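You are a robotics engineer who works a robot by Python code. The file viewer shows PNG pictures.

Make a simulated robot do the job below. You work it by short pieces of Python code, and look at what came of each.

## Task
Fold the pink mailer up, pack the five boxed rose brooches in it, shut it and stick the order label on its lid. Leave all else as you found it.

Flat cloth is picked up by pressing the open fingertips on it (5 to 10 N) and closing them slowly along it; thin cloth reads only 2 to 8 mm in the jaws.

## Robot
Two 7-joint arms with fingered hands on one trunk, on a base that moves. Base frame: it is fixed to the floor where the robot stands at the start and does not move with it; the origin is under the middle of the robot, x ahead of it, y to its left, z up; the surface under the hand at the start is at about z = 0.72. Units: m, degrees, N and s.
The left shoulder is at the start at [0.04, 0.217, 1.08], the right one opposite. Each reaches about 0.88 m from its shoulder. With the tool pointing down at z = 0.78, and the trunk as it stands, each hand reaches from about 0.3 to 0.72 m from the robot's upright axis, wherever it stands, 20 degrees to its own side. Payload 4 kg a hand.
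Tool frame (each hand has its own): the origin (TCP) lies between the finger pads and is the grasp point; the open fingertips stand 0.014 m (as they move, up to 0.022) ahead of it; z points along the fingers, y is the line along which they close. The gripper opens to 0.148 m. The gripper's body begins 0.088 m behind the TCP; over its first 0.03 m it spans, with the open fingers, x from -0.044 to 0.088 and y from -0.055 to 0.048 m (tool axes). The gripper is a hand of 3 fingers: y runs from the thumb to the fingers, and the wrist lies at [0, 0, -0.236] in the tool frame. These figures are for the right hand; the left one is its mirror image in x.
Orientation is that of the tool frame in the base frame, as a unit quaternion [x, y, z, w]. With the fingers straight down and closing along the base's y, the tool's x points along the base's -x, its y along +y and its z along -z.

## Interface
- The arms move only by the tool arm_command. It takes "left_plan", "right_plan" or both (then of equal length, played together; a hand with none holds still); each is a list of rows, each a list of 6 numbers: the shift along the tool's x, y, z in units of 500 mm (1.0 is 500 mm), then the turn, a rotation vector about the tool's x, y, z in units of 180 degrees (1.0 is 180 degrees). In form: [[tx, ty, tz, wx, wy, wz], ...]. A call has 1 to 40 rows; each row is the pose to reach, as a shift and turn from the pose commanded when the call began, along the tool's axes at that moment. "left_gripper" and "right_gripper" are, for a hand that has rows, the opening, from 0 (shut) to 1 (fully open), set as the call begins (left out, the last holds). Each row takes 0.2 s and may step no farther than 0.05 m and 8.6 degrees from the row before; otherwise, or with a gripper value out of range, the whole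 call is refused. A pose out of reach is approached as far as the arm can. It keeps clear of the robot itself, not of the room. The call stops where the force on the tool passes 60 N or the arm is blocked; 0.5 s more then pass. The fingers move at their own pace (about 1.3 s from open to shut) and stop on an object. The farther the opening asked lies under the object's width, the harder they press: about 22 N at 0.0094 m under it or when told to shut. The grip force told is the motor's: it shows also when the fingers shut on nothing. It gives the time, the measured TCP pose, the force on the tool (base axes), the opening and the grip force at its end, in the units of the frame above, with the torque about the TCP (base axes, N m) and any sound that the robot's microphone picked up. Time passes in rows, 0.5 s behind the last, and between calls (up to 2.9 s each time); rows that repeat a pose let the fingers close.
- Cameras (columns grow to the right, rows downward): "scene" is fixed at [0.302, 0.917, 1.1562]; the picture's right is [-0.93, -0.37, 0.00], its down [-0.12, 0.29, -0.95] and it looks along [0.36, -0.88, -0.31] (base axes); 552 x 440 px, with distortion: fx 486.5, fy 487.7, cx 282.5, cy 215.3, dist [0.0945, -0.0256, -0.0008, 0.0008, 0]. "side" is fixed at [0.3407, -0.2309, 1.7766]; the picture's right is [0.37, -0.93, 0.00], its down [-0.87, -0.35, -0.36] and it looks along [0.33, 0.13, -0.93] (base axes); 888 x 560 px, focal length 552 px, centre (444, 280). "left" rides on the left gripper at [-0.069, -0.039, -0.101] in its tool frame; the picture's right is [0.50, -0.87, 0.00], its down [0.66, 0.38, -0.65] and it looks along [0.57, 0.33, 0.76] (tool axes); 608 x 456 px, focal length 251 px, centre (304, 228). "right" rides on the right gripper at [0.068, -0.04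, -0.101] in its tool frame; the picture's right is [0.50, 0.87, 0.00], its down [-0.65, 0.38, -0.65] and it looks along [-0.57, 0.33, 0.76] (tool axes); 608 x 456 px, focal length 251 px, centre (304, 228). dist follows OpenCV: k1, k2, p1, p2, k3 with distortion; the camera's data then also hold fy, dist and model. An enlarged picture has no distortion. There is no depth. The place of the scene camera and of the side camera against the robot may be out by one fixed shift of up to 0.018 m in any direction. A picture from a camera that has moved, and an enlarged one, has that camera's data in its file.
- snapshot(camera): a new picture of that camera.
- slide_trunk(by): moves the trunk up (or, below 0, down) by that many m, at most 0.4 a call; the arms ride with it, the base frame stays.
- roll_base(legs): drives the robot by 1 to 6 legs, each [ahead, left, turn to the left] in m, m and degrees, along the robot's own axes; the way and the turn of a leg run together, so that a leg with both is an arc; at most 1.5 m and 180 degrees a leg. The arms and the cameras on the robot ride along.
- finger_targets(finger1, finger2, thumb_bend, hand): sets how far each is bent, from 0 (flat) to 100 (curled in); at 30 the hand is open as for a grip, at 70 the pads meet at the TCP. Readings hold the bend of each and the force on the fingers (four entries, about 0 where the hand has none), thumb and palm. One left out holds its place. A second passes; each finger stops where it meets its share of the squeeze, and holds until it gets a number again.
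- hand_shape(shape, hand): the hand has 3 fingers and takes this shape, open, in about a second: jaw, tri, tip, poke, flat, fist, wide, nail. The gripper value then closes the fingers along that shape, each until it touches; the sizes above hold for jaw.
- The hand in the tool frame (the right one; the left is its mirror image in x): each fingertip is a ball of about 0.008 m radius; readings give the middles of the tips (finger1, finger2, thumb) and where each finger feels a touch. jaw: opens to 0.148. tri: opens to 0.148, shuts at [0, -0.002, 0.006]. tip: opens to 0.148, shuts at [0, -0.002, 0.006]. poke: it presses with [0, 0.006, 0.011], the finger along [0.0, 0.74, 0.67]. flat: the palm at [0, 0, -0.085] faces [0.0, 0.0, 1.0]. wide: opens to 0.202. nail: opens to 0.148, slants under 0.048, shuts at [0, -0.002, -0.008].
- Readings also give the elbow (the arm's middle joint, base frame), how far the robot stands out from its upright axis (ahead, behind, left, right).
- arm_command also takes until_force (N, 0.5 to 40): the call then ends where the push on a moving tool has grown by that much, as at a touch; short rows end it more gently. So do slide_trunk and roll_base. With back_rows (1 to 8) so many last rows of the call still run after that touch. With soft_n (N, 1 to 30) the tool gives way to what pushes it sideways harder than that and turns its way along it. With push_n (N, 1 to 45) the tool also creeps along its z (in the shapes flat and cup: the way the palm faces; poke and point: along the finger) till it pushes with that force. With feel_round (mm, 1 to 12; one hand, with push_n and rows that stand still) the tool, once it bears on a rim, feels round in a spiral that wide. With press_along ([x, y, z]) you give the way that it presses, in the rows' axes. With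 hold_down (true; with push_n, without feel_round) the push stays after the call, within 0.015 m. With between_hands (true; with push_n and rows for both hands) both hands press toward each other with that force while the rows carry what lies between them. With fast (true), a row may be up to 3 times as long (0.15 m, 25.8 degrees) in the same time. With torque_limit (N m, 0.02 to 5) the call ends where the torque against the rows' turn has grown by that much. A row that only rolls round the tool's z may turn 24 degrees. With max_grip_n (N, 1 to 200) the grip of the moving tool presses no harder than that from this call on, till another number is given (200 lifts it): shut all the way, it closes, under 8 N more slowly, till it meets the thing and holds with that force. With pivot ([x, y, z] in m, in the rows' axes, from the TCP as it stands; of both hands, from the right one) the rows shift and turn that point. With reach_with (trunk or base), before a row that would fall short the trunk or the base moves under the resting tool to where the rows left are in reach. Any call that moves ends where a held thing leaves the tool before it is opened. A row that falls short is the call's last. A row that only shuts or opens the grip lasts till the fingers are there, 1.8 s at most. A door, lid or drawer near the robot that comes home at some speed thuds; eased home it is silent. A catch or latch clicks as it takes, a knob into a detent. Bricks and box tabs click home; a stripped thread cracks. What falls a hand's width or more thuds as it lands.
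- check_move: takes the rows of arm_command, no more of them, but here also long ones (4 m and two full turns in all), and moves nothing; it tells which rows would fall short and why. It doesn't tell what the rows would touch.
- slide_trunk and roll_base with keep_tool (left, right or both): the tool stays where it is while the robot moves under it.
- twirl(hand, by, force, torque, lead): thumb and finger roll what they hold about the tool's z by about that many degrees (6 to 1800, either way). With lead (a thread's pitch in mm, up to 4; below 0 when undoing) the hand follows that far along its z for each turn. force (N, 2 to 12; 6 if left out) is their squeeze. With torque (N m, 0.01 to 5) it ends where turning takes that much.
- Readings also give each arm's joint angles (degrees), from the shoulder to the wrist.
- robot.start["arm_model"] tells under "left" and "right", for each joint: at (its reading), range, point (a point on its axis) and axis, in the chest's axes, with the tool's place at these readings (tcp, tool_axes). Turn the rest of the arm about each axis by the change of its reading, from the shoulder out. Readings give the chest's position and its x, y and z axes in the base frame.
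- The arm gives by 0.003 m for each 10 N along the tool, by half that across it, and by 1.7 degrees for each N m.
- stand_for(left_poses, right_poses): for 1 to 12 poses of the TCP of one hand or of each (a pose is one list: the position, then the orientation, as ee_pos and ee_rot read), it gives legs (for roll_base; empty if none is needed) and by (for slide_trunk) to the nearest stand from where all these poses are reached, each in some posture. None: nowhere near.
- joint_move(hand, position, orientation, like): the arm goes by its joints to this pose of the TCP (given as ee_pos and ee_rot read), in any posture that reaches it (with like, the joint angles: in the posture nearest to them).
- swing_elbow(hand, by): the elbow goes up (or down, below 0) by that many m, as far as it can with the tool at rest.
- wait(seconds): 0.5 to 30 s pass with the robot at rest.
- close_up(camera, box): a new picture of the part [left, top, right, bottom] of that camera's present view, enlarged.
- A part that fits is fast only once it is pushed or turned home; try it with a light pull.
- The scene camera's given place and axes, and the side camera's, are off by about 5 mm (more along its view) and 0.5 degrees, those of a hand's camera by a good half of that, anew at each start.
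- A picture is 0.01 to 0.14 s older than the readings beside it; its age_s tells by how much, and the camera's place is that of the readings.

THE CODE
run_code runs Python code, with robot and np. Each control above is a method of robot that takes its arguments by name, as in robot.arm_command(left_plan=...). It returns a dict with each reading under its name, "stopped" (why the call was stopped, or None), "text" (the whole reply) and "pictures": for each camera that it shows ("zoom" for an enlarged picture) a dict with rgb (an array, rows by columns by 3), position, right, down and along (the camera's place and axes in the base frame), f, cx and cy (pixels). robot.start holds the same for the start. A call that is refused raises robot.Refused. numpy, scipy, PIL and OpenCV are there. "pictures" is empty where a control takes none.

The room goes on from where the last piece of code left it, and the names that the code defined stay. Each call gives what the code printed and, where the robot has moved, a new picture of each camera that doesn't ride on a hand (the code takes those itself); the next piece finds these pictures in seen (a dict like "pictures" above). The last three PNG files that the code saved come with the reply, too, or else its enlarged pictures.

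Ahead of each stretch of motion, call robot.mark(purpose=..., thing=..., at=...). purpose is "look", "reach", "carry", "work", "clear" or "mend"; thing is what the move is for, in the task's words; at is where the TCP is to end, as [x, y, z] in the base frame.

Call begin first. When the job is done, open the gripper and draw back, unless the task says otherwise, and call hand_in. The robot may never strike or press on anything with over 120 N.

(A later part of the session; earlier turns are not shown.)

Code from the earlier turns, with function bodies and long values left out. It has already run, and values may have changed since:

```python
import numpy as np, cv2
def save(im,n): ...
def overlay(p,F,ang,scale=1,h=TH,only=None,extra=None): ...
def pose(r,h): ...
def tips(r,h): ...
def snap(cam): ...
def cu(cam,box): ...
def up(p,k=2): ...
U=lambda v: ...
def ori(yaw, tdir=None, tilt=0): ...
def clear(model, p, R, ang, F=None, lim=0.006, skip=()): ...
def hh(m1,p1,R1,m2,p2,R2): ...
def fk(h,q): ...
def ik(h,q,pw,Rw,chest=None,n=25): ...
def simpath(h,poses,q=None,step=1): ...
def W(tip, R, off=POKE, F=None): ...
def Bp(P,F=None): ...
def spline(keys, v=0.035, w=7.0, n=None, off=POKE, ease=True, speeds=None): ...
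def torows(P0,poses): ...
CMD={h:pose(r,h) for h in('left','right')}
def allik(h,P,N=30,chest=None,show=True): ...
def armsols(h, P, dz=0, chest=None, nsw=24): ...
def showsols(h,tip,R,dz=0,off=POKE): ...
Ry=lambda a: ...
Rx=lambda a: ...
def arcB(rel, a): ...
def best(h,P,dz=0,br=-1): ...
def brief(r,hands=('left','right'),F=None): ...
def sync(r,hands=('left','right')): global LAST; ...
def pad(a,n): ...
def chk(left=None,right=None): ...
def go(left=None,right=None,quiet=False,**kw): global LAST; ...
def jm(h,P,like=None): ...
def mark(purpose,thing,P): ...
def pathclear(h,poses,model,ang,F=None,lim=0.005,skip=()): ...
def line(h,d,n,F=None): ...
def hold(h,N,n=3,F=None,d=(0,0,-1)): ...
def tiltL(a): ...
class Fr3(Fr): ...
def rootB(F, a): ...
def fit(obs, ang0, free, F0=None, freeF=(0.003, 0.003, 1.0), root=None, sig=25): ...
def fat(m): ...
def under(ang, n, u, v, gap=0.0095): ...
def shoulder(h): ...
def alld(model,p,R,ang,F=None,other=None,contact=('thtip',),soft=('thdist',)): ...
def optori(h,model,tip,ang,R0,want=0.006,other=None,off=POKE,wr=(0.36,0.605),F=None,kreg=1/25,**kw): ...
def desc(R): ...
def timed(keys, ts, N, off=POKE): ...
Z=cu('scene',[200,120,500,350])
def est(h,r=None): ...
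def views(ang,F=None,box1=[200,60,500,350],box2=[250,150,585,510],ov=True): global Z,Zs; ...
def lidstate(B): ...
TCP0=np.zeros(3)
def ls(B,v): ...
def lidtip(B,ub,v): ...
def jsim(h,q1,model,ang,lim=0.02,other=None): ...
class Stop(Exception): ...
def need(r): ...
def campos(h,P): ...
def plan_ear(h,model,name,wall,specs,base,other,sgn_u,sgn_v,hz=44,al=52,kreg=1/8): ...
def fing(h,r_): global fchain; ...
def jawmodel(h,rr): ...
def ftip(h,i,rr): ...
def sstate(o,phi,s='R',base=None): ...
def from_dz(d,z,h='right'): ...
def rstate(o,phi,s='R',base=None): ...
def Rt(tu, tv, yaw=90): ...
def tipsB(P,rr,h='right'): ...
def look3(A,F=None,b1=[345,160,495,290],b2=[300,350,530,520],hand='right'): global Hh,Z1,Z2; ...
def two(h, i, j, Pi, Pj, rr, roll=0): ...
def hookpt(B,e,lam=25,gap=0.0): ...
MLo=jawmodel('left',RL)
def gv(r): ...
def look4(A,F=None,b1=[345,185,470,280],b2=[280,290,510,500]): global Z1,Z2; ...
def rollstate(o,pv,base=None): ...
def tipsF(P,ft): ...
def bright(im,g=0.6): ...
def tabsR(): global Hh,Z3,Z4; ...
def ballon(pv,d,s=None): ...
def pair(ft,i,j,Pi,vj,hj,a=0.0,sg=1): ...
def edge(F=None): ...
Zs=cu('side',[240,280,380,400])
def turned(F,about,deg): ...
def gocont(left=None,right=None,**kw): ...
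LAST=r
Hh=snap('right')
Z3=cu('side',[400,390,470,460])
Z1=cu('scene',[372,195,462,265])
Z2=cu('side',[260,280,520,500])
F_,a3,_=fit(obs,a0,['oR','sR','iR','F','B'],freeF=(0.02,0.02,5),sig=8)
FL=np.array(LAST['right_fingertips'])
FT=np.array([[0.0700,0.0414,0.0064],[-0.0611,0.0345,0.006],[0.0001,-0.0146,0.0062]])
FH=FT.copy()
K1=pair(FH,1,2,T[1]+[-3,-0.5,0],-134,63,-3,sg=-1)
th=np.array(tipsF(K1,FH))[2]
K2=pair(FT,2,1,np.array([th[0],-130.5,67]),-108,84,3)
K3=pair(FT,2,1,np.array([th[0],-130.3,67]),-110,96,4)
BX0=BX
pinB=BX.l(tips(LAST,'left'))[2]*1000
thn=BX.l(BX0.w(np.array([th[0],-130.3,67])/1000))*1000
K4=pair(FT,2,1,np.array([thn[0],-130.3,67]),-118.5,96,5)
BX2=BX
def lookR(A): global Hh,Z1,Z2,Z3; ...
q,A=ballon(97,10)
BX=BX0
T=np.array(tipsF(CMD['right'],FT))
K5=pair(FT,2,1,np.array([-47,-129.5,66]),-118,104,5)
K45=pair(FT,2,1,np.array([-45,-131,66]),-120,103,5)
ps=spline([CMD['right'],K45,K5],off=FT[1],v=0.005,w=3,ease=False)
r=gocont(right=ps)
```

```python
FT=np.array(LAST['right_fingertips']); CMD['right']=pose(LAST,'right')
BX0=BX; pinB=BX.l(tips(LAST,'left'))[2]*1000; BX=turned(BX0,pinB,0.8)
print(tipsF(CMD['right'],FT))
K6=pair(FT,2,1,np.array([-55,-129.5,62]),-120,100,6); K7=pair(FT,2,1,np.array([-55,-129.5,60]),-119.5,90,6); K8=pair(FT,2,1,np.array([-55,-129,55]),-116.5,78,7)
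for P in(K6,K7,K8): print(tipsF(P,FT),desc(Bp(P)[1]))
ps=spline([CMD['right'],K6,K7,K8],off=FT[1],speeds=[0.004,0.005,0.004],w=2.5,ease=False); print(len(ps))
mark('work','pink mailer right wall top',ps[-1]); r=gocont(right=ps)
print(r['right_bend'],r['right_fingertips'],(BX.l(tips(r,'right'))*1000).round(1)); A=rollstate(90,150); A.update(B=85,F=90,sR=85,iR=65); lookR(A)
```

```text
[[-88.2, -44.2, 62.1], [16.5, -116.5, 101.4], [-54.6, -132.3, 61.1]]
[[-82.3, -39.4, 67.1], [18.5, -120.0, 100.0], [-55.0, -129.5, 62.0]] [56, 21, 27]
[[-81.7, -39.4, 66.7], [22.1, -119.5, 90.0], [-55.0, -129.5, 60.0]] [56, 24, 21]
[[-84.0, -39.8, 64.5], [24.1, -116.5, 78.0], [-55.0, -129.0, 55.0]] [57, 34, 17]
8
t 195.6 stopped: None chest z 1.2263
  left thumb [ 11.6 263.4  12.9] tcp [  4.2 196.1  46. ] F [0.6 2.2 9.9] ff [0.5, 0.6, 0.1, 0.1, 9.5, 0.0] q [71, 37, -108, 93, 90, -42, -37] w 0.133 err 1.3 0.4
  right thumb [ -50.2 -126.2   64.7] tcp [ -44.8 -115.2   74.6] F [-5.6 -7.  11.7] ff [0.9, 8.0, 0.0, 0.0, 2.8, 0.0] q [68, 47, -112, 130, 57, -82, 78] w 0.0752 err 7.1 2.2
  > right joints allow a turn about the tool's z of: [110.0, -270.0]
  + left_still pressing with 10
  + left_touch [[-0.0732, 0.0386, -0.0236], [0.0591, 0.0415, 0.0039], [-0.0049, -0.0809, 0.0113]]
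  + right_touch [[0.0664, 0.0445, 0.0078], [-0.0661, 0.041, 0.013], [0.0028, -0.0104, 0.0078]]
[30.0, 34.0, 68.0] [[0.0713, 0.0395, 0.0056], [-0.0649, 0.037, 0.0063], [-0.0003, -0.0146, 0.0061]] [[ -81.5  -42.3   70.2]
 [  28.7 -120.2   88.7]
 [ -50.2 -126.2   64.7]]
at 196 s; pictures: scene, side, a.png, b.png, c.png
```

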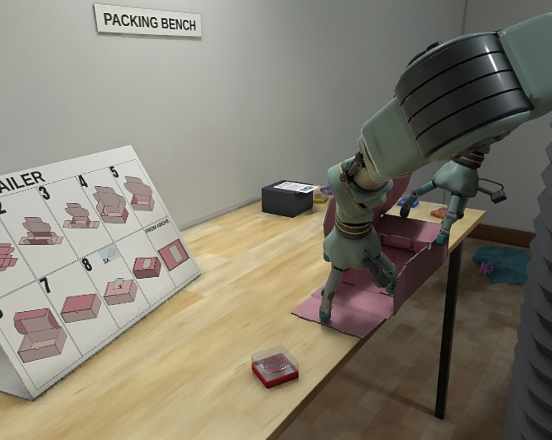

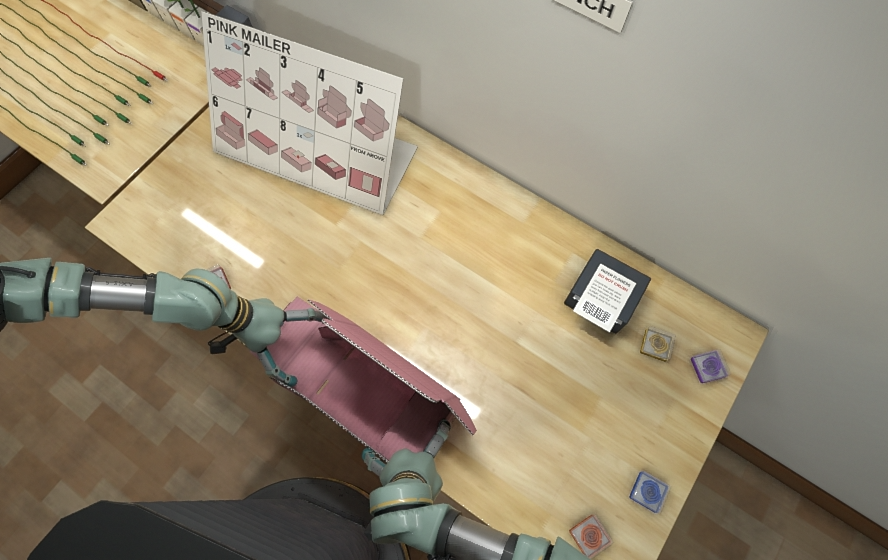

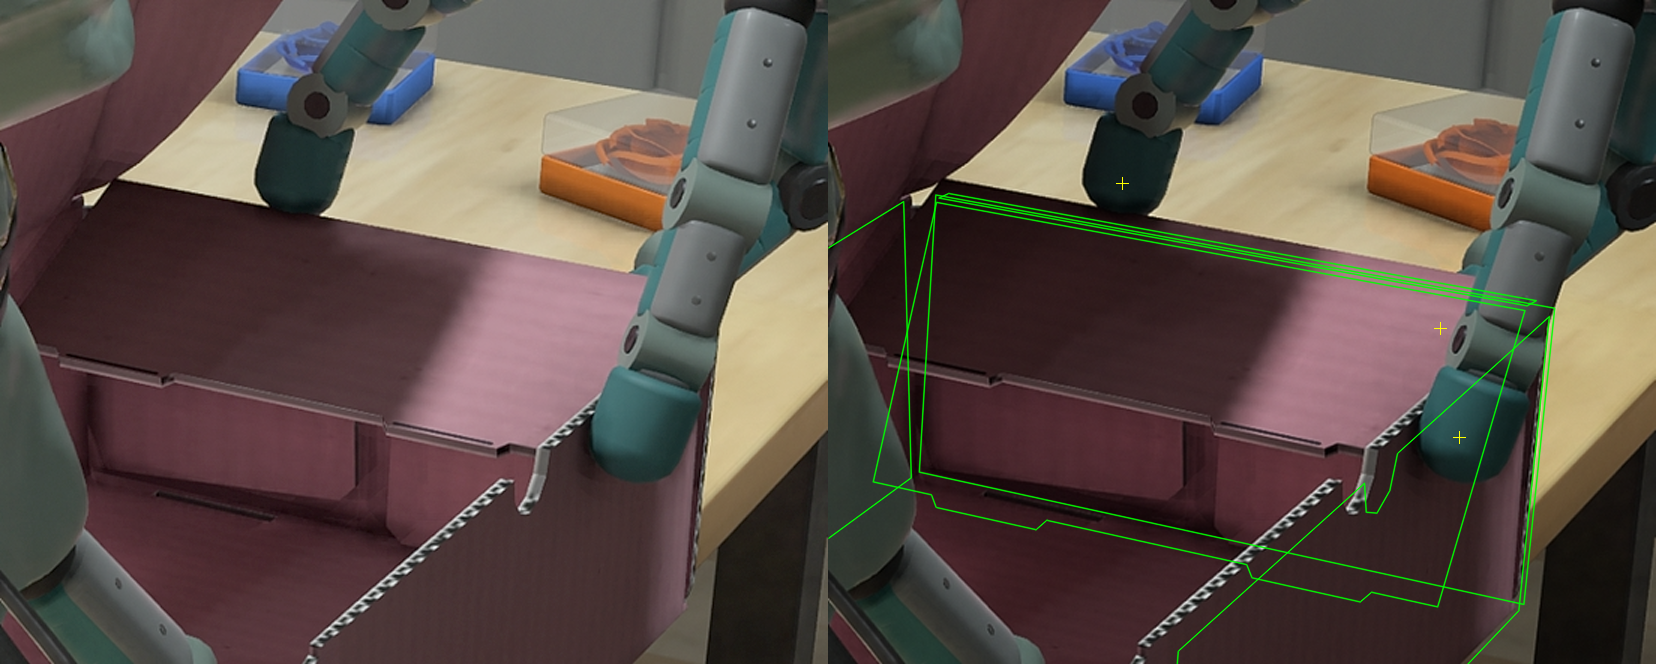

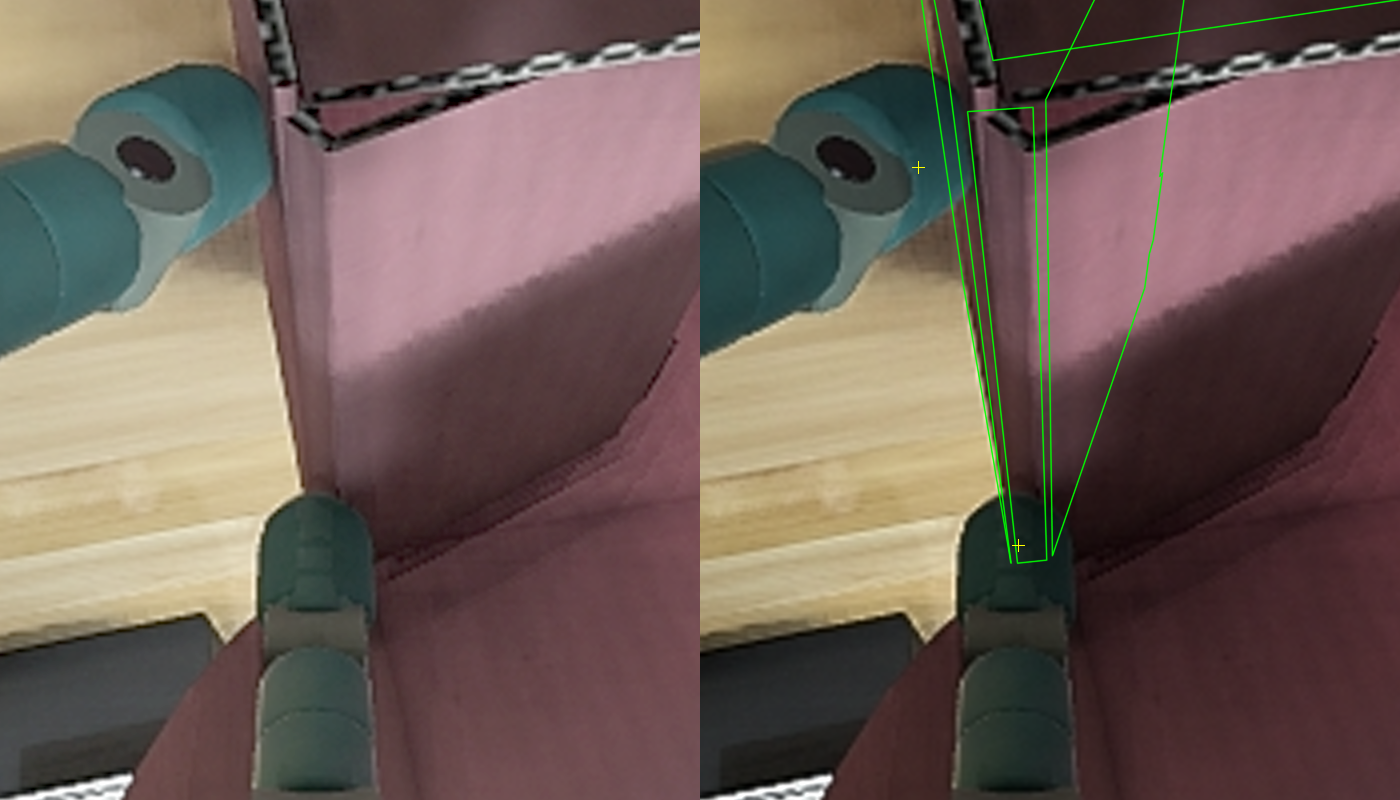

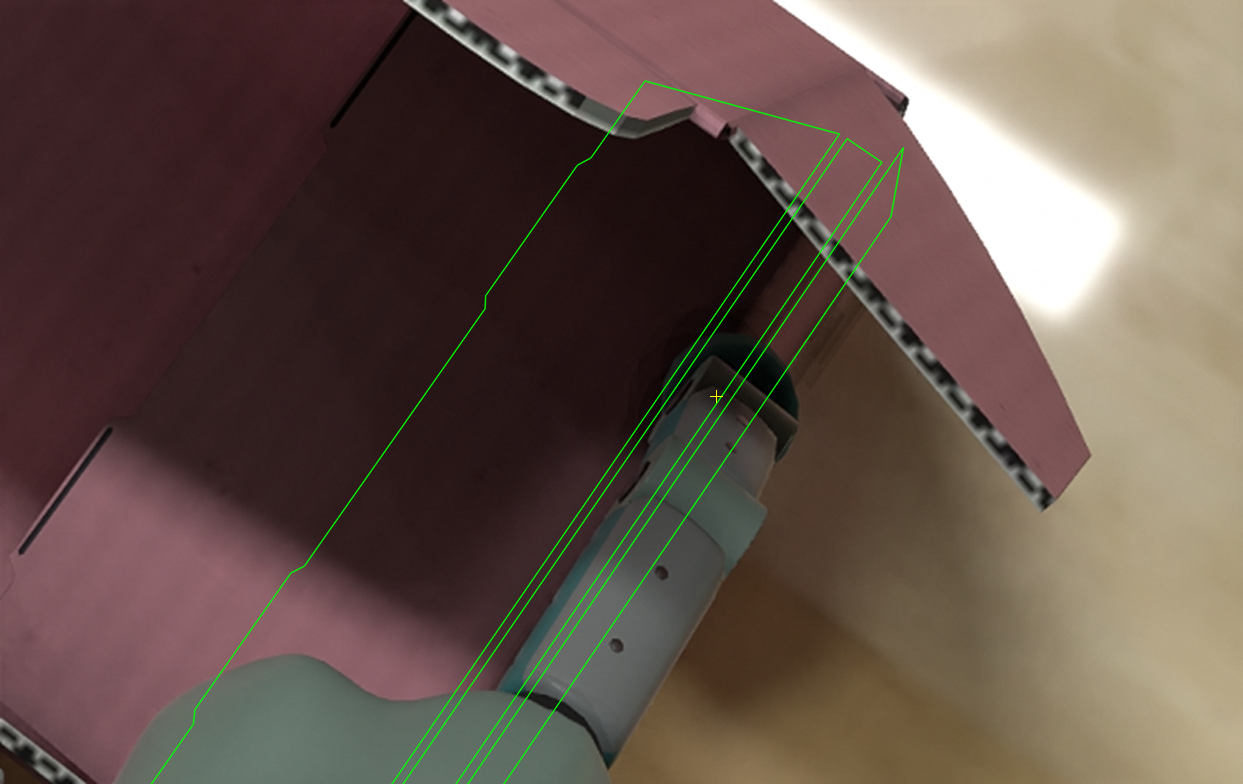

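```python
obs=[(Z1,1.5,'base',25,-115.5,3,274,516),(Z1,1.5,'F',-150.6,10.5,1.5,509,481),(Z1,1.5,'iR',53,-276.6,0,60,357),(Z1,1.5,'iR',25,-273.8,0,174,377),(Z1,1.5,'iR',-25,-273.8,0,383,418),(Z1,1.5,'iR',73.4,-201.5,0,119,180),(Z1,1.5,'B',150,-117,1.5,76,196),
(Z3,1.4,'B',150,-117,0,905,100),(Z3,1.4,'iR',-27,-276.6,0,112,415),(Z3,1.4,'iR',27,-276.6,0,326,146)]
a0=rollstate(90,113); a0.update(B=85,F=90,sR=50,iR=63)
F_,a3,_=fit(obs,a0,['oR','sR','iR','F','B'],freeF=(0.02,0.02,5),sig=8); a3['eBL']=36; a3['eFL']=-4
print((F_.l(tips(LAST,'right'))*1000).round(1),(F_.l(tips(LAST,'left'))*1000).round(1),edge(F_)); views(a3,F_,box1=[270,120,520,350],box2=[240,260,520,510])
```

```text
shift [2.4 1.3 0. ] turn -1.13 {'B': 84.5, 'lid': 20.0, 'fR': 17.5, 'F': 90.7, 'eFR': 90.0, 'eBR': 90.0, 'eFL': -2.5, 'eBL': 42.0, 'oR': 88.5, 'sR': 47.7, 'iR': 60.7} res mm [0.5, 0.4, -0.0, 0.3, 0.5, 0.3, 0.7, -0.4, -0.5, 0.1, -0.5, 0.0, 0.8, 1.4, 0.4, -0.7, 0.5, 0.3, -0.1, -1.6]
[[ -83.   -45.3   70.2]
 [  28.7 -121.    88.7]
 [ -50.1 -128.5   64.7]] [[-64.8 156.9  38.9]
 [ 59.4 160.4  70. ]
 [  4.1 262.3  12.9]] [-58, -62, -65, -69]
at 196 s; pictures: a.png, b.png
```

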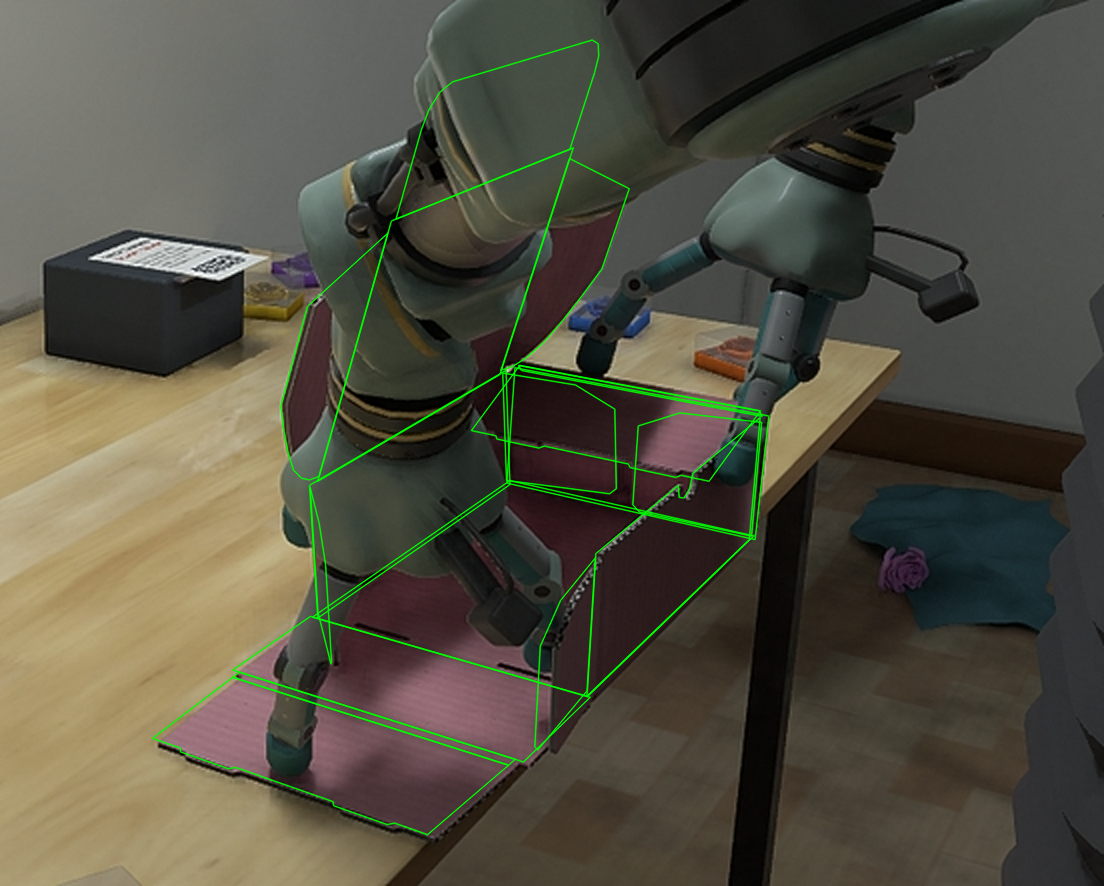

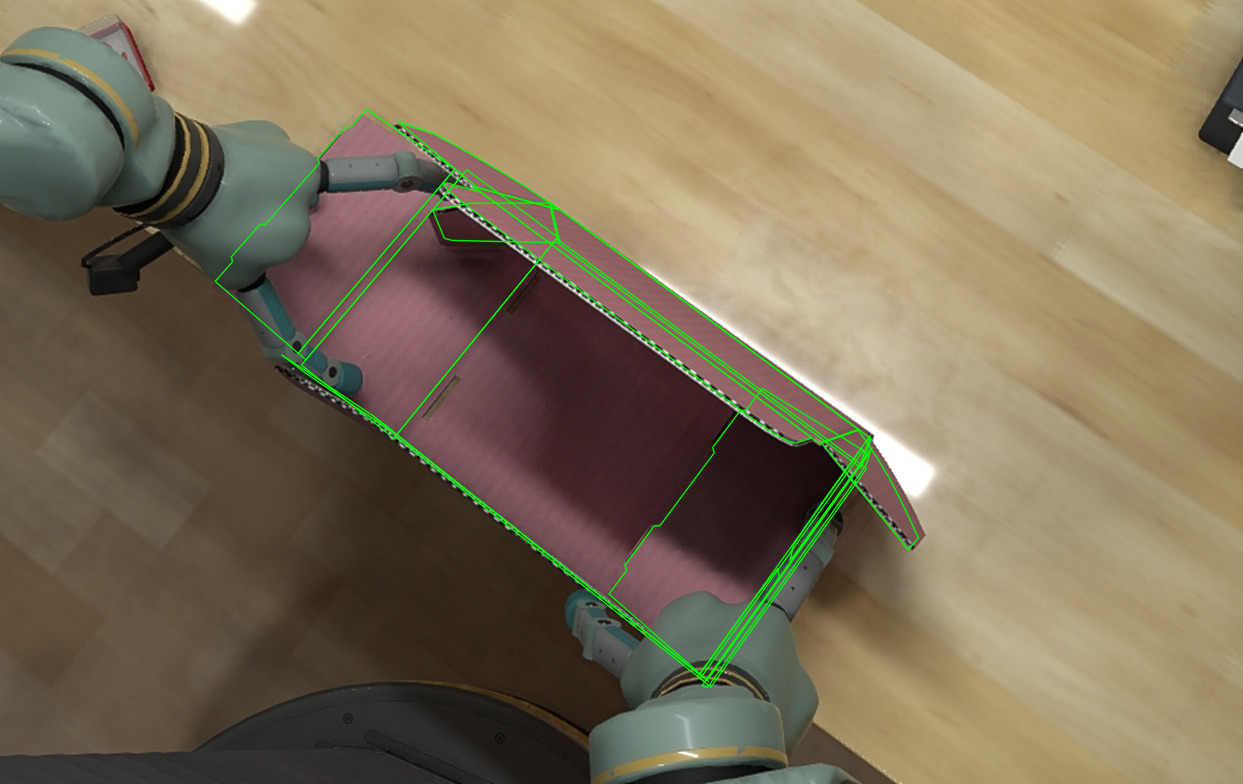

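```python
BX=turned(F_,(0,-120),0.3); ANG1=dict(a3); ANG1['eFL']=-6; CMD['left']=est('left'); CMD['right']=K8
RS=0.055; MLs=jawmodel('left',RS); H2=ftip('left',1,RS)
FR=np.array(LAST['right_fingertips']); MRx=jawmodel('right',np.linalg.norm(FR[:,:2],axis=1)); PRm=Bp(pose(LAST,'right'))
p,R=Bp(CMD['left']); print(p*1000,desc(R))
def RtL(tu,tv,yaw): return ori(yaw,np.degrees(np.arctan2(tv,tu)),np.hypot(tu,tv))
A1=W(p*1000+[2,16,26],R,TCP0); A2=W((-8,190,105),RtL(11,-18,-122),TCP0); A3=W((-10,80,100),RtL(13,-12,-148),TCP0); A4=W((-8,-52,86),RtL(13,-10,-150),H2)
def wallpt(pv,d,s,u=-8):
    a=rollstate(90,pv); a['sR']=s; a['iR']=pv-s; return under(a,'iR',u,-201.5-d,0.009),a
SW=[]
for pv,d,s in((113,54,50),(135,50,55),(155,45,62),(170,42,68)):
    q,a=wallpt(pv,d,s); P=W(q,RtL(12,-11,-150),H2); SW.append(P)
    print(pv,tipsB(P,RS,'left'),clear(MLs,*Bp(P),a,lim=0.008),hh(MLs,*Bp(P),MRx,*PRm),best('left',P,0,-1))
pl=spline([CMD['left'],A1,A2,A3,A4]+SW,off=TCP0,speeds=[0.015,0.03,0.04,0.035,0.012,0.012,0.01,0.008])
for i,P in enumerate(pl): print(i,(Bp(P)[0]*1000).round(),clear(MLo if i<5 else MLs,*Bp(P),ANG1,lim=0.005),hh(MLs,*Bp(P),MRx,*PRm)[0])
print(chk(left=pl))
```

```text
[-1.27079181e-01  1.93938525e+02  4.32446483e+01] [-92, -59, 26]
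113 [[-53, 19, 44], [-8, -61, 69], [40, 21, 63]] {'F:f1dist': 6.8, 'F:f1prox': 5.8, 'F:f1mid': -1.8, 'iR:f2dist': 4.4, 'iR:f2tip': -0.5} (51, 'f2prox', 'f1prox') ([69, 8, -103, 93, 78, -73, -50], 31)
135 [[-53, 8, 27], [-8, -72, 52], [40, 10, 47]] {'F:f1dist': 7.0, 'F:f1prox': -9.5, 'F:f1mid': -5.7, 'iR:f2dist': 3.4, 'iR:f2tip': -0.5} (36, 'palm', 'f1prox') ([67, 6, -104, 90, 76, -72, -51], 29)
155 [[-53, -6, 18], [-8, -86, 43], [40, -4, 37]] {'base:f1tip': 5.2, 'F:f1dist': 7.1, 'F:f1prox': -9.5, 'F:f1mid': -5.6, 'iR:f2dist': 2.0, 'iR:f2tip': -0.5} (23, 'palm', 'f1prox') ([65, 4, -104, 87, 75, -72, -51], 27)
170 [[-53, -16, 14], [-8, -96, 39], [40, -14, 34]] {'base:f1dist': 6.3, 'base:f1tip': 1.4, 'F:f1dist': 7.1, 'F:f1prox': -9.5, 'F:f1mid': -5.6, 'sR:f2mid': 7.7, 'iR:f2dist': 0.7, 'iR:f2tip': -0.5, 'iR:f2mid': 5.4, 'table:f1tip': 4.4} (16, 'palm', 'f1prox') ([65, 3, -103, 86, 75, -73, -51], 26)
0 [  0. 198.  48.] {'eBL:f2dist': 0.1, 'eBL:f2tip': -1.6, 'eFL:f1mid': 4.1, 'iL:thtip': 2.2} 199
1 [  1. 205.  58.] {} 205
2 [  2. 210.  69.] {} 209
3 [  1. 209.  79.] {} 213
4 [ -1. 206.  89.] {} 215
5 [ -3. 201.  98.] {} 216
6 [ -6. 195. 104.] {} 207
7 [ -9. 188. 105.] {} 194
8 [-10. 170. 105.] {} 173
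9 [-10. 141. 103.] {} 144
10 [-10. 109. 102.] {} 113
11 [-10.  78. 100.] {} 86
12 [-9. 40. 94.] {} 65
13 [-8.  8. 85.] {} 49
14 [-8. -1. 76.] {'F:f1mid': 3.1} 48
15 [-8. -6. 65.] {'F:f1mid': -1.6, 'iR:f2dist': -0.0, 'iR:f2tip': -5.0} 51
16 [ -8. -11.  55.] {'F:f1prox': -3.7, 'F:f1mid': -5.8, 'iR:f2dist': -9.5, 'iR:f2tip': -5.5, 'iR:f2mid': 4.5} 43
17 [ -8. -18.  47.] {'F:f1prox': -9.5, 'F:f1mid': -5.7, 'iR:f2dist': -9.5, 'iR:f2tip': 4.4, 'iR:f2mid': -5.4} 35
18 [ -8. -26.  41.] {'F:f1prox': -9.5, 'F:f1mid': -5.7, 'iR:f2dist': -2.8, 'iR:f2mid': -6.8} 27
19 [ -8. -34.  37.] {'base:f1tip': 4.0, 'F:f1prox': -9.5, 'F:f1mid': -5.6, 'iR:f2dist': 3.0, 'iR:f2mid': -8.5} 21
20 [ -8. -39.  35.] {'base:f1tip': 2.0, 'F:f1prox': -9.5, 'F:f1mid': -5.6, 'iR:f2mid': -7.3} 17
21 [ -8. -41.  35.] {'base:f1tip': 1.4, 'F:f1prox': -9.5, 'F:f1mid': -5.6, 'iR:f2mid': -8.5, 'table:f1tip': 4.4} 16
every row is in reach
left fingertips at the last pose, as now bent (base frame): [[0.379, -0.069, 0.73], [0.412, -0.188, 0.766], [0.502, -0.096, 0.757]]
at 196 s; pictures: scene, side
```

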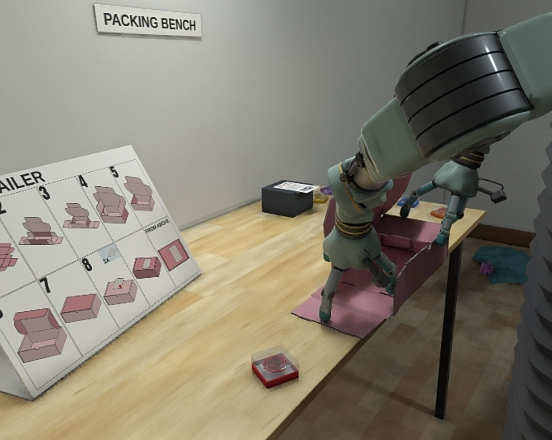

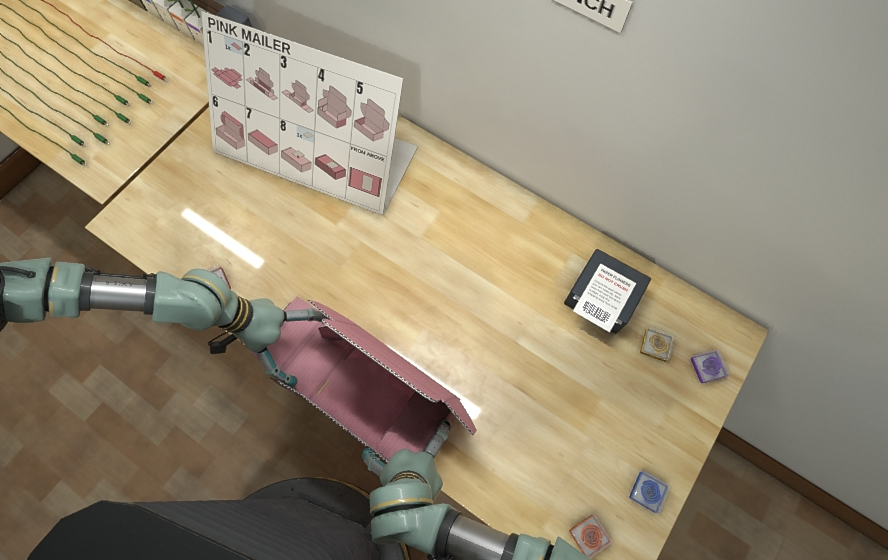

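```python
res=[]
for RS_ in(0.045,0.055):
  M_=jawmodel('left',RS_); H_=ftip('left',1,RS_)
  for u in(0,6,12):
    for tu in(4,8,12):
      for tv in(-11,-16):
        for yaw in(-150,-140):
            worst=1e3; wk=None
            for pv,d,s in((113,54,50),(180,42,88)):
                q,a=wallpt(pv,d,s,u); P=W(q,RtL(tu,tv,yaw),H_); c=clear(M_,*Bp(P),a,lim=0.03,skip=('f2tip','f2dist','f2mid')); c['hh']=hh(M_,*Bp(P),MRx,*PRm)[0]-6
                k=min(c,key=c.get)
                if c[k]<worst: worst,wk=c[k],k
            res.append((worst,wk,RS_,u,tu,tv,yaw))
res.sort(reverse=True); print(*res[:8],sep='\n')
```

```text
(0.3, 'sR:f2prox', 0.045, 0, 8, -11, -150)
(-0.3, 'sR:f2prox', 0.045, 12, 12, -11, -150)
(-0.3, 'sR:f2prox', 0.045, 6, 12, -11, -150)
(-0.3, 'sR:f2prox', 0.045, 0, 12, -11, -150)
(-0.3, 'F:f1prox', 0.055, 0, 8, -11, -150)
(-1, 'hh', 0.045, 12, 12, -11, -140)
(-1.7, 'base:f1tip', 0.045, 0, 8, -16, -150)
(-2.9, 'F:f1prox', 0.055, 12, 8, -11, -140)
at 196 s; pictures: none, as the robot has not moved
```

```python
res=[]
for rr_ in([0.036,0.082,0.036],[0.012,0.082,0.012]):
  M_=jawmodel('left',rr_); H_=ftip('left',1,rr_[1])
  for u in(0,6,12):
    for tu in(4,8,12):
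      for tv in(-5,-10):
        for yaw in(-150,-158):
            worst=1e3; wk=None
            for pv,d,s in((113,54,50),(180,44,88)):
                q,a=wallpt(pv,d,s,u); P=W(q,RtL(tu,tv,yaw),H_); c=clear(M_,*Bp(P),a,lim=0.03,skip=('f2tip','f2dist')); c['hh']=hh(M_,*Bp(P),MRx,*PRm)[0]-6
                k=min(c,key=c.get)
                if c[k]<worst: worst,wk=c[k],k
            res.append((worst,wk,rr_[0],u,tu,tv,yaw))
res.sort(reverse=True); print(*res[:8],sep='\n')
```

```text
(7.3, 'iR:f2mid', 0.012, 6, 12, -5, -150)
(7.3, 'iR:f2mid', 0.012, 0, 12, -5, -150)
(6.8, 'tuck:wrist', 0.012, 0, 12, -5, -158)
(6.3, 'tuck:wrist', 0.012, 12, 12, -5, -150)
(5.1, 'base:f1tip', 0.036, 12, 12, -5, -150)
(5.1, 'base:f1tip', 0.036, 6, 12, -5, -150)
(4.7, 'tuck:wrist', 0.012, 0, 12, -10, -158)
(3.4, 'F:f1prox', 0.036, 0, 12, -5, -150)
at 196 s; pictures: none, as the robot has not moved
```

```python
rrL=[0.02,0.082,0.02]; MLs=jawmodel('left',rrL); H2=ftip('left',1,0.082)
A2=W((-8,185,105),RtL(11,-16,-122),TCP0)
pl=spline([CMD['left'],A1,A2],off=TCP0,speeds=[0.015,0.03]); print(pathclear('left',pl[1:],MLo,ANG1))
mark('reach','pink mailer right inner wall',W((4,-60,70),RtL(12,-7,-152),H2)); need(go(left=pl,quiet=True))
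r=robot.finger_targets(finger1=63,finger2=30,thumb_bend=63,hand='left'); LAST=r; brief(r); print(r['left_bend'],r['left_fingertips'],(BX.l(tips(r,'right'))*1000).round(1))
views(ANG1,box1=[270,120,520,350],box2=[240,260,520,510])
```

```text
{}
t 199.3 stopped: None chest z 1.2256
  left thumb [  1.2 201.7  94.6] tcp [-11.8 185.8 102.8] F [-0.2  0.3  0.4] ff [0.0, 0.0, 0.1, 0.1, 0.0, 0.1] q [79, 37, -109, 103, 90, -55, -51] w 0.0225 err 4.5 1.1
  right thumb [ -49.  -126.5   62.5] tcp [ -43.2 -116.3   72.4] F [-0.2 -3.3  7.8] ff [1.5, 8.6, 0.0, 0.0, 0.0, 0.0] q [68, 47, -111, 130, 58, -82, 78] w 0.077 err 5.5 1.9
  + left_mean force [-0.03, -0.23, 0.04]
  + right_mean force [-0.18, -3.31, 7.12]
  + right_touch [[0.0686, 0.0452, 0.0067], [-0.0631, 0.0463, 0.0118], None]
[62.0, 30.0, 63.0] [[-0.0205, 0.0108, 0.0068], [0.0707, 0.0406, 0.0054], [0.0005, -0.0214, 0.0055]] [[ -81.4  -42.    68.1]
 [  29.1 -114.5   87.4]
 [ -49.  -126.5   62.5]]
at 199 s; pictures: scene, side, a.png, b.png
```

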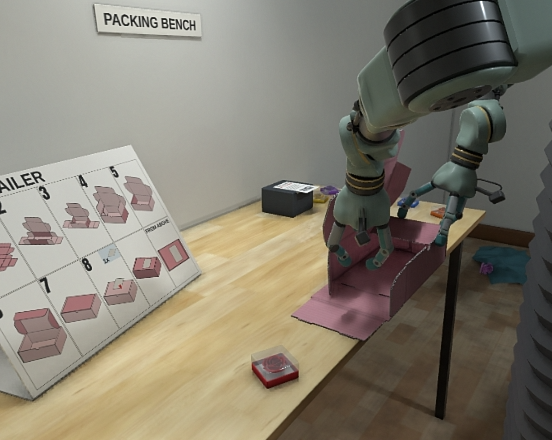

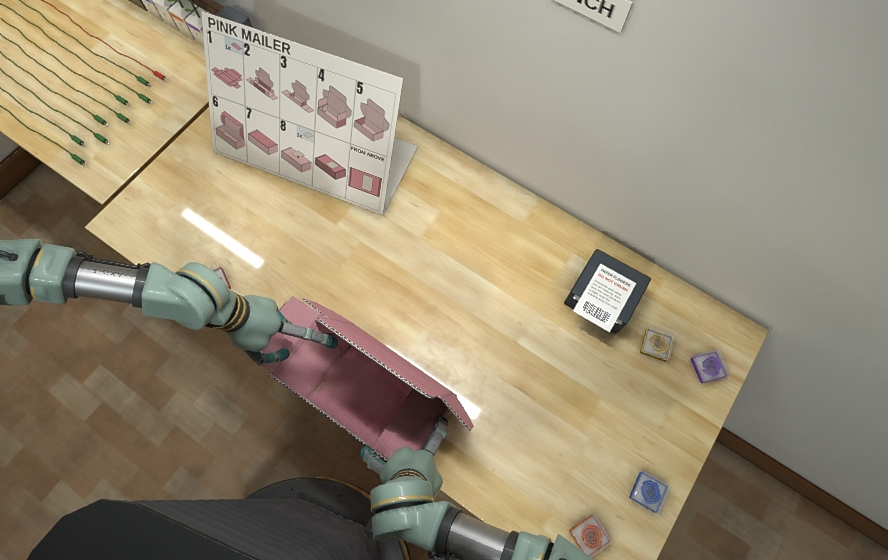

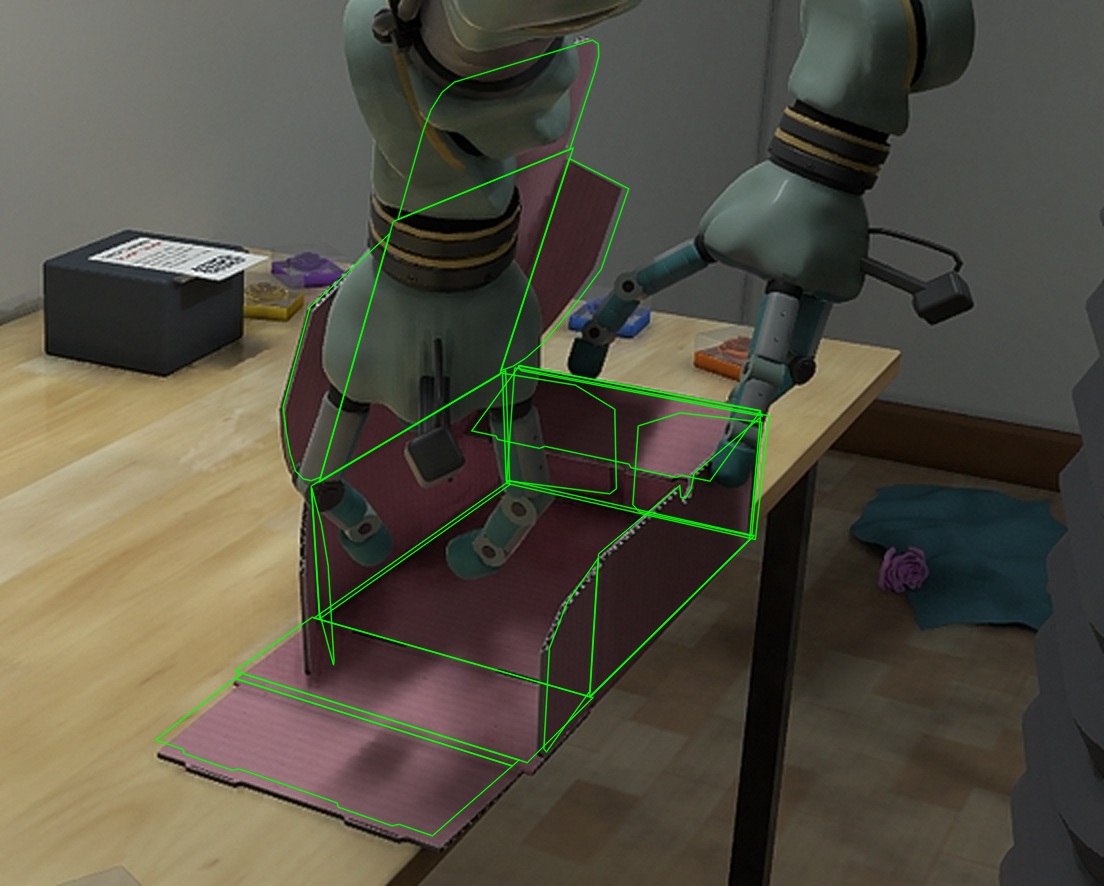

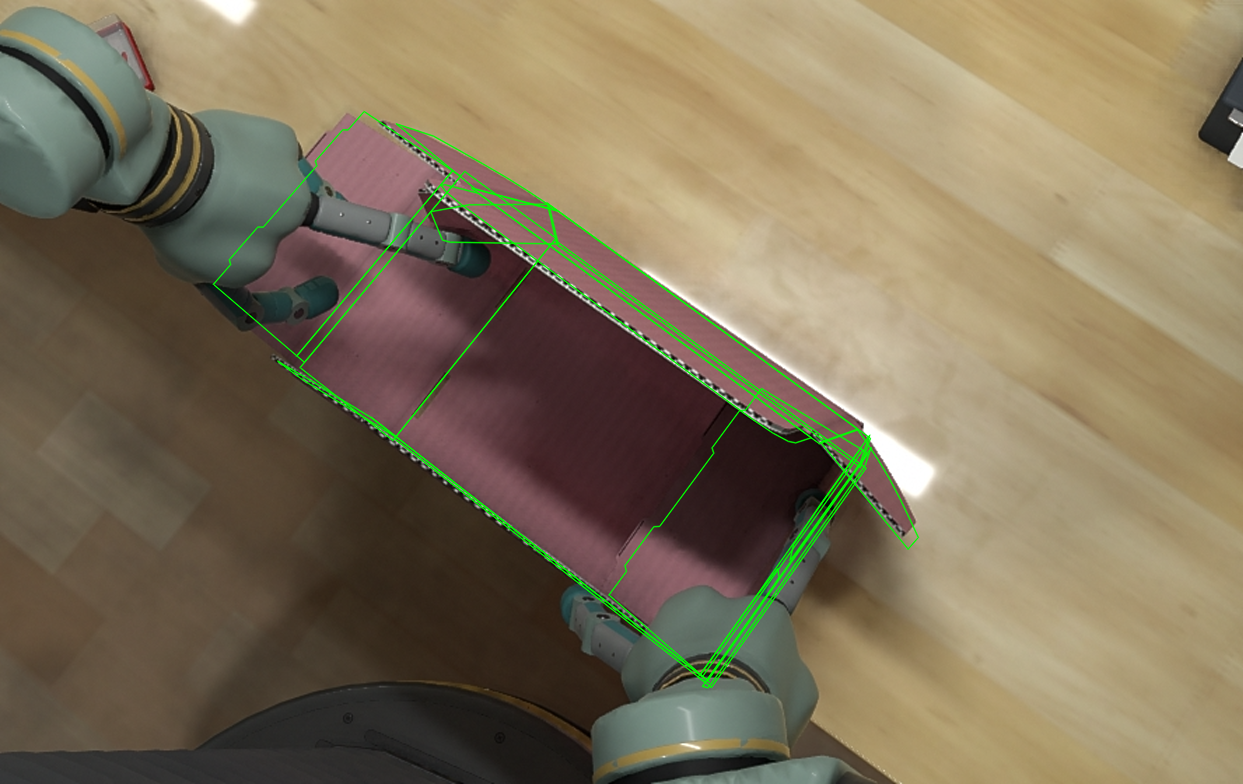

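```python
Z1=cu('scene',[372,195,462,265])
obs=[(Z,2,'iL',70.5,273.8,3,159,753),(Z,2,'iL',-70.5,273.8,3,440,848),(Zs,1.4,'iL',70.5,273.8,3,348,114),(Zs,1.4,'base',-40,113.5,3,431,395),(Zs,1.4,'B',150,-117,0,863,425),(Zs,1.4,'iR',-53,-276.6,0,617,554),(Zs,1.4,'iR',-27,-276.6,0,641,520),(Zs,1.4,'iR',27,-276.6,0,702,434),(Z,2,'F',-150.6,10.5,1.5,677,487)]
F_,a3,_=fit(obs,ANG1,['oR','iR','F','B'],freeF=(0.02,0.02,5),sig=5); a3['eBL']=24; a3['eFL']=-2
BX=F_; ANG1=dict(a3); print((BX.l(tips(LAST,'right'))*1000).round(1),LAST['right_fingertips'],edge())
save(np.hstack([up(Z1,1.4),overlay(Z1,BX,ANG1,1.4,h=0,extra=list(tips(LAST,'right')))]),'a.png')
CMD['left']=est('left'); PRm=Bp(pose(LAST,'right'))
A3=W((-4,95,100),RtL(12,-10,-146),TCP0); A4=W((2,-50,88),RtL(12,-7,-152),H2); SW=[]
for pv,d,s in((110,55,50),(135,52,55),(155,48,62),(168,45,68)):
    q,a=wallpt(pv,d,s,2); P=W(q,RtL(12,-6,-152),H2); SW.append(P)
    print(pv,tipsB(P,rrL,'left'),clear(MLs,*Bp(P),a,lim=0.008),hh(MLs,*Bp(P),MRx,*PRm))
pl=spline([CMD['left'],A3,A4]+SW,off=H2,speeds=[0.04,0.035,0.012,0.012,0.01,0.008])
print(len(pl),pathclear('left',pl[:-8],MLs,ANG1),chk(left=pl))
```

```text
shift [-0.1  6.3  0. ] turn 1.43 {'B': 86.2, 'lid': 20.0, 'fR': 17.5, 'F': 92.1, 'eFR': 90.0, 'eBR': 90.0, 'eFL': -6.0, 'eBL': 36.0, 'oR': 88.2, 'sR': 47.7, 'iR': 57.9} res mm [-0.3, -0.7, 1.1, -0.9, -0.2, -0.7, 0.7, 0.0, -0.5, -0.4, -0.7, 1.1, 1.6, -2.1, -0.7, 1.0, -0.0, 0.6]
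[[ -82.4  -46.2   68.1]
 [  26.3 -121.5   87.4]
 [ -52.2 -131.5   62.5]] [[0.0728, 0.0408, 0.006], [-0.0608, 0.0416, 0.0056], [0.0006, -0.0141, 0.0061]] [-61, -61, -61, -61]
110 [[-11, 32, 59], [2, -60, 72], [23, 31, 67]] {'tuck:wrist': 5.9, 'iR:f2dist': 4.7, 'iR:f2tip': -0.5} (54, 'f2tip', 'f2tip')
135 [[-11, 21, 38], [2, -70, 51], [23, 21, 46]] {'tuck:wrist': 2.7, 'iR:f2dist': 4.2, 'iR:f2tip': -0.5} (52, 'f2dist', 'f2tip')
155 [[-11, 7, 28], [2, -84, 40], [23, 7, 35]] {'tuck:wrist': 3.6, 'iR:f2dist': 3.2, 'iR:f2tip': -0.5} (45, 'f2dist', 'f2tip')
168 [[-11, -2, 25], [2, -94, 37], [23, -3, 32]] {'tuck:wrist': 4.2, 'iR:f2dist': 2.3, 'iR:f2tip': -0.5} (39, 'f2mid', 'f2tip')
15 {} every row is in reach
left fingertips at the last pose, as now bent (base frame): [[0.441, -0.07, 0.743], [0.434, -0.165, 0.756], [0.476, -0.08, 0.752]]
at 199 s; pictures: scene, side, a.png
```

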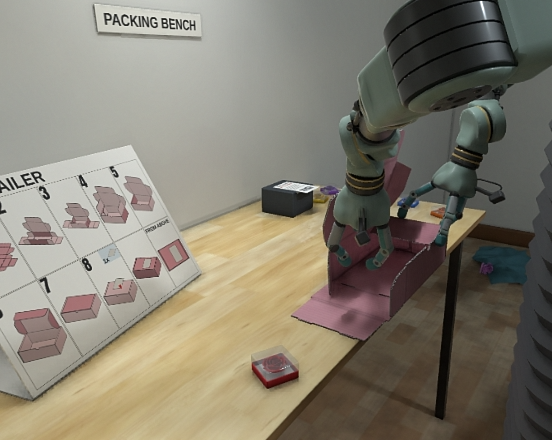

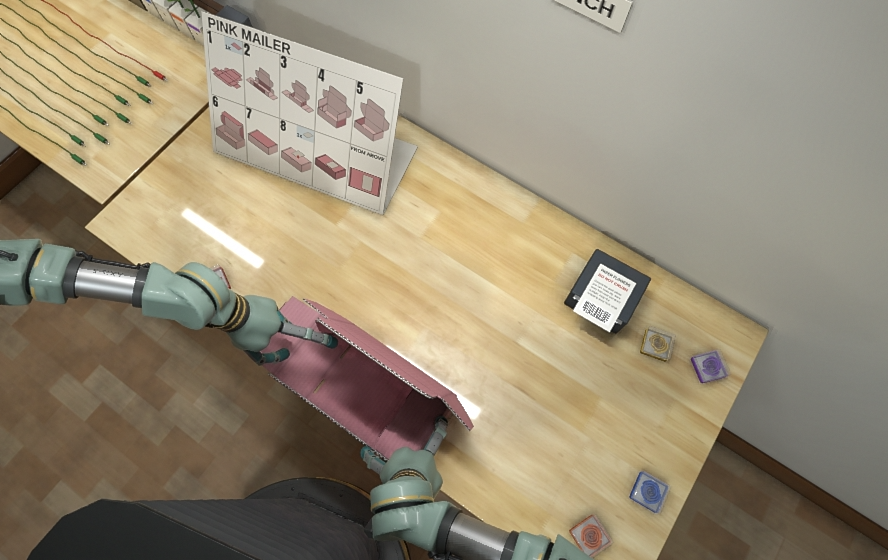

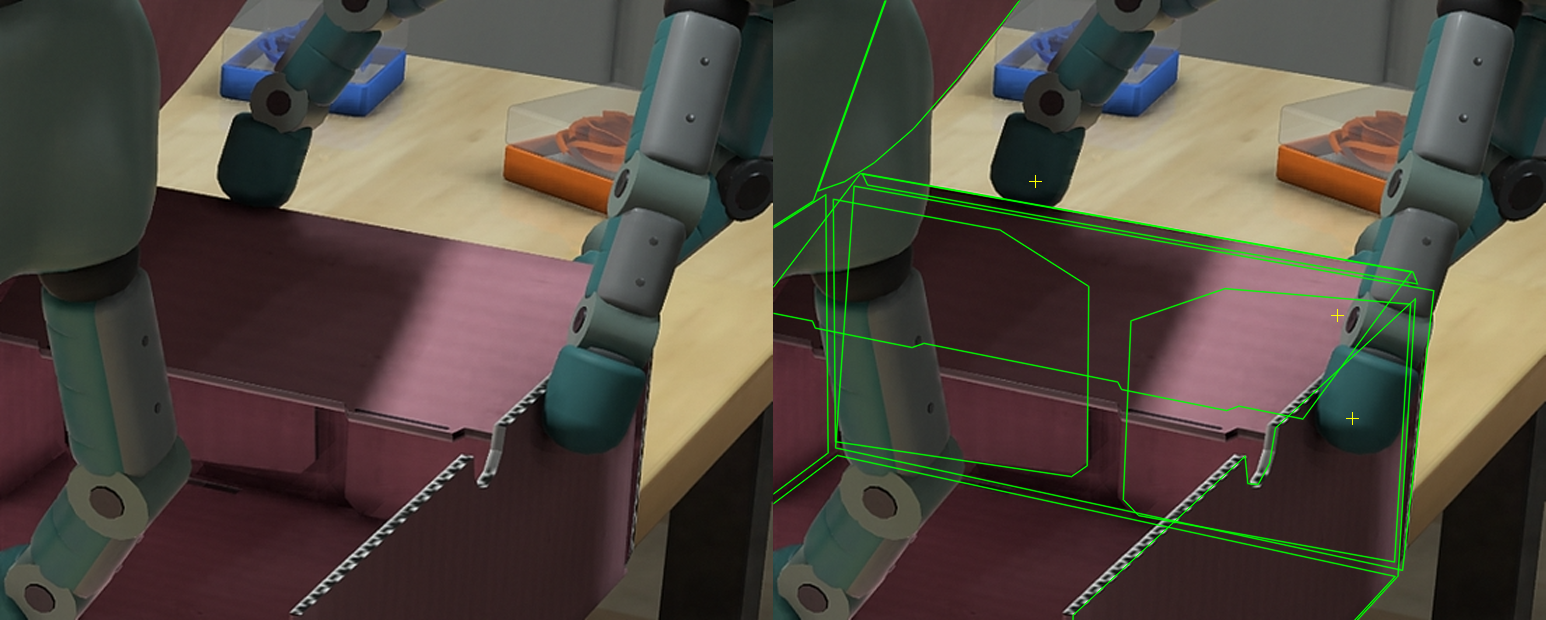

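```python
import inspect
for P in pl:
    p,R=Bp(P); print(np.round(p*1000), np.round((BX.l(P[0]+P[1]@H2))*1000,1))
print(chk(left=pl))
mark('work','pink mailer right inner wall',pl[-1])
r=gocont(left=pl)
print(r['text'])
lookR(ANG1)
```

```text
[ -9. 174. 104.] [ 24.4 101.7 125.2]
[-10. 160. 104.] [ 17.   84.8 123.6]
[-10. 139. 103.] [  9.2  60.4 119.6]
[ -8. 115. 102.] [  3.9  34.6 114.3]
[-4. 89. 99.] [  1.    7.3 108.1]
[ 1. 53. 92.] [  1.3 -28.6  97.9]
[ 5. 31. 84.] [  2.  -51.   86.9]
[ 5. 25. 75.] [  2.  -56.9  77.5]
[ 4. 20. 66.] [  2.  -61.7  67.9]
[ 4. 16. 55.] [  2.  -66.4  57.4]
[ 4. 10. 47.] [  2.  -72.   49.2]
[ 4.  3. 41.] [  2.  -79.4  43.3]
[ 4. -5. 37.] [  2.  -86.8  39.5]
[  4. -10.  36.] [  2.  -92.   37.6]
[  4. -12.  35.] [  2.  -94.3  37.1]
every row is in reach
left fingertips at the last pose, as now bent (base frame): [[0.441, -0.07, 0.743], [0.434, -0.165, 0.756], [0.476, -0.08, 0.752]]
t 203.8 stopped: None chest z 1.2274
  left thumb [25.3 -4.7 33. ] tcp [  5.4 -13.9  35.3] F [-0.9  0.6  0.9] ff [0.1, 0.7, 0.0, 0.0, 0.1, 0.0] q [74, 1, -115, 86, 79, -66, -48] w 0.021 err 1.9 0.2
  right thumb [ -52.4 -130.7   60.8] tcp [ -46.3 -120.7   70.7] F [ 1.2 -3.1  6.6] ff [1.4, 6.9, 0.1, 0.0, 0.0, 0.1] q [68, 46, -111, 129, 57, -81, 77] w 0.077 err 4.0 1.6
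  > left joints allow a turn about the tool's z of: [120.0, -230.0]
  + left_touch [None, [0.068, 0.0482, 0.0151], None]
  + right_touch [[0.0674, 0.045, 0.0072], [-0.062, 0.0472, 0.0123], None]
t: 203.8
left_ee_pos: [0.4535, -0.0863, 0.7546]
left_ee_rot: [0.789, -0.603, 0.118, 0.003]
left_force: [-0.7, 0.8, 0.9]
left_moment: [-0.01, 0.0, -0.01]
left_gripper_width: 0.021
left_gripper_force: 0.4
left_shape: fingers
left_bend: [63.0, 33.0, 63.0]
left_finger forces: [0.1, 0.7, 0.0, 0.0, 0.1, 0.0]
left_fingertips: [[-0.0175, 0.0097, 0.0058], [0.0643, 0.0404, 0.009], [0.0005, -0.0214, 0.0055]]
left_touch: [-, [0.068, 0.0482, 0.0151], -]
left_joint angles: [74.0, 1.3, -115.4, 86.1, 79.0, -66.4, -48.0]
left_elbow: [0.3877, 0.1966, 1.1154]
right_ee_pos: [0.3796, -0.1791, 0.79]
right_ee_rot: [0.389, 0.908, 0.106, 0.119]
right_force: [0.5, -3.3, 6.6]
right_moment: [-0.02, -0.42, -0.11]
right_gripper_width: 0.077
right_gripper_force: 4.5
right_shape: fingers
right_bend: [28.0, 34.0, 67.0]
right_finger forces: [1.4, 6.9, 0.1, 0.0, 0.0, 0.1]
right_fingertips: [[0.0728, 0.0408, 0.006], [-0.0607, 0.0434, 0.0049], [0.0006, -0.0141, 0.0061]]
right_touch: [[0.0674, 0.045, 0.0072], [-0.062, 0.0472, 0.0123], -]
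right_joint angles: [68.1, 46.5, -111.4, 129.2, 57.4, -81.2, 77.3]
right_elbow: [0.2859, -0.4592, 1.1182]
left joints allow a turn about the tool's z of: [120.0, -230.0]
trunk travel left (down, up): [-0.397, 0.109]
robot x, y, heading: [0.004, -0.0, -0.0]
stands out: [0.512, 0.276, 0.281, 0.537]
chest position: [0.005, -0.0026, 1.2274]
chest axes: [[1.0, 0.0, -0.0038], [0.0, 1.0, 0.0015], [0.0038, -0.0015, 1.0]]
at 204 s; pictures: scene, side, a.png, b.png, c.png
```

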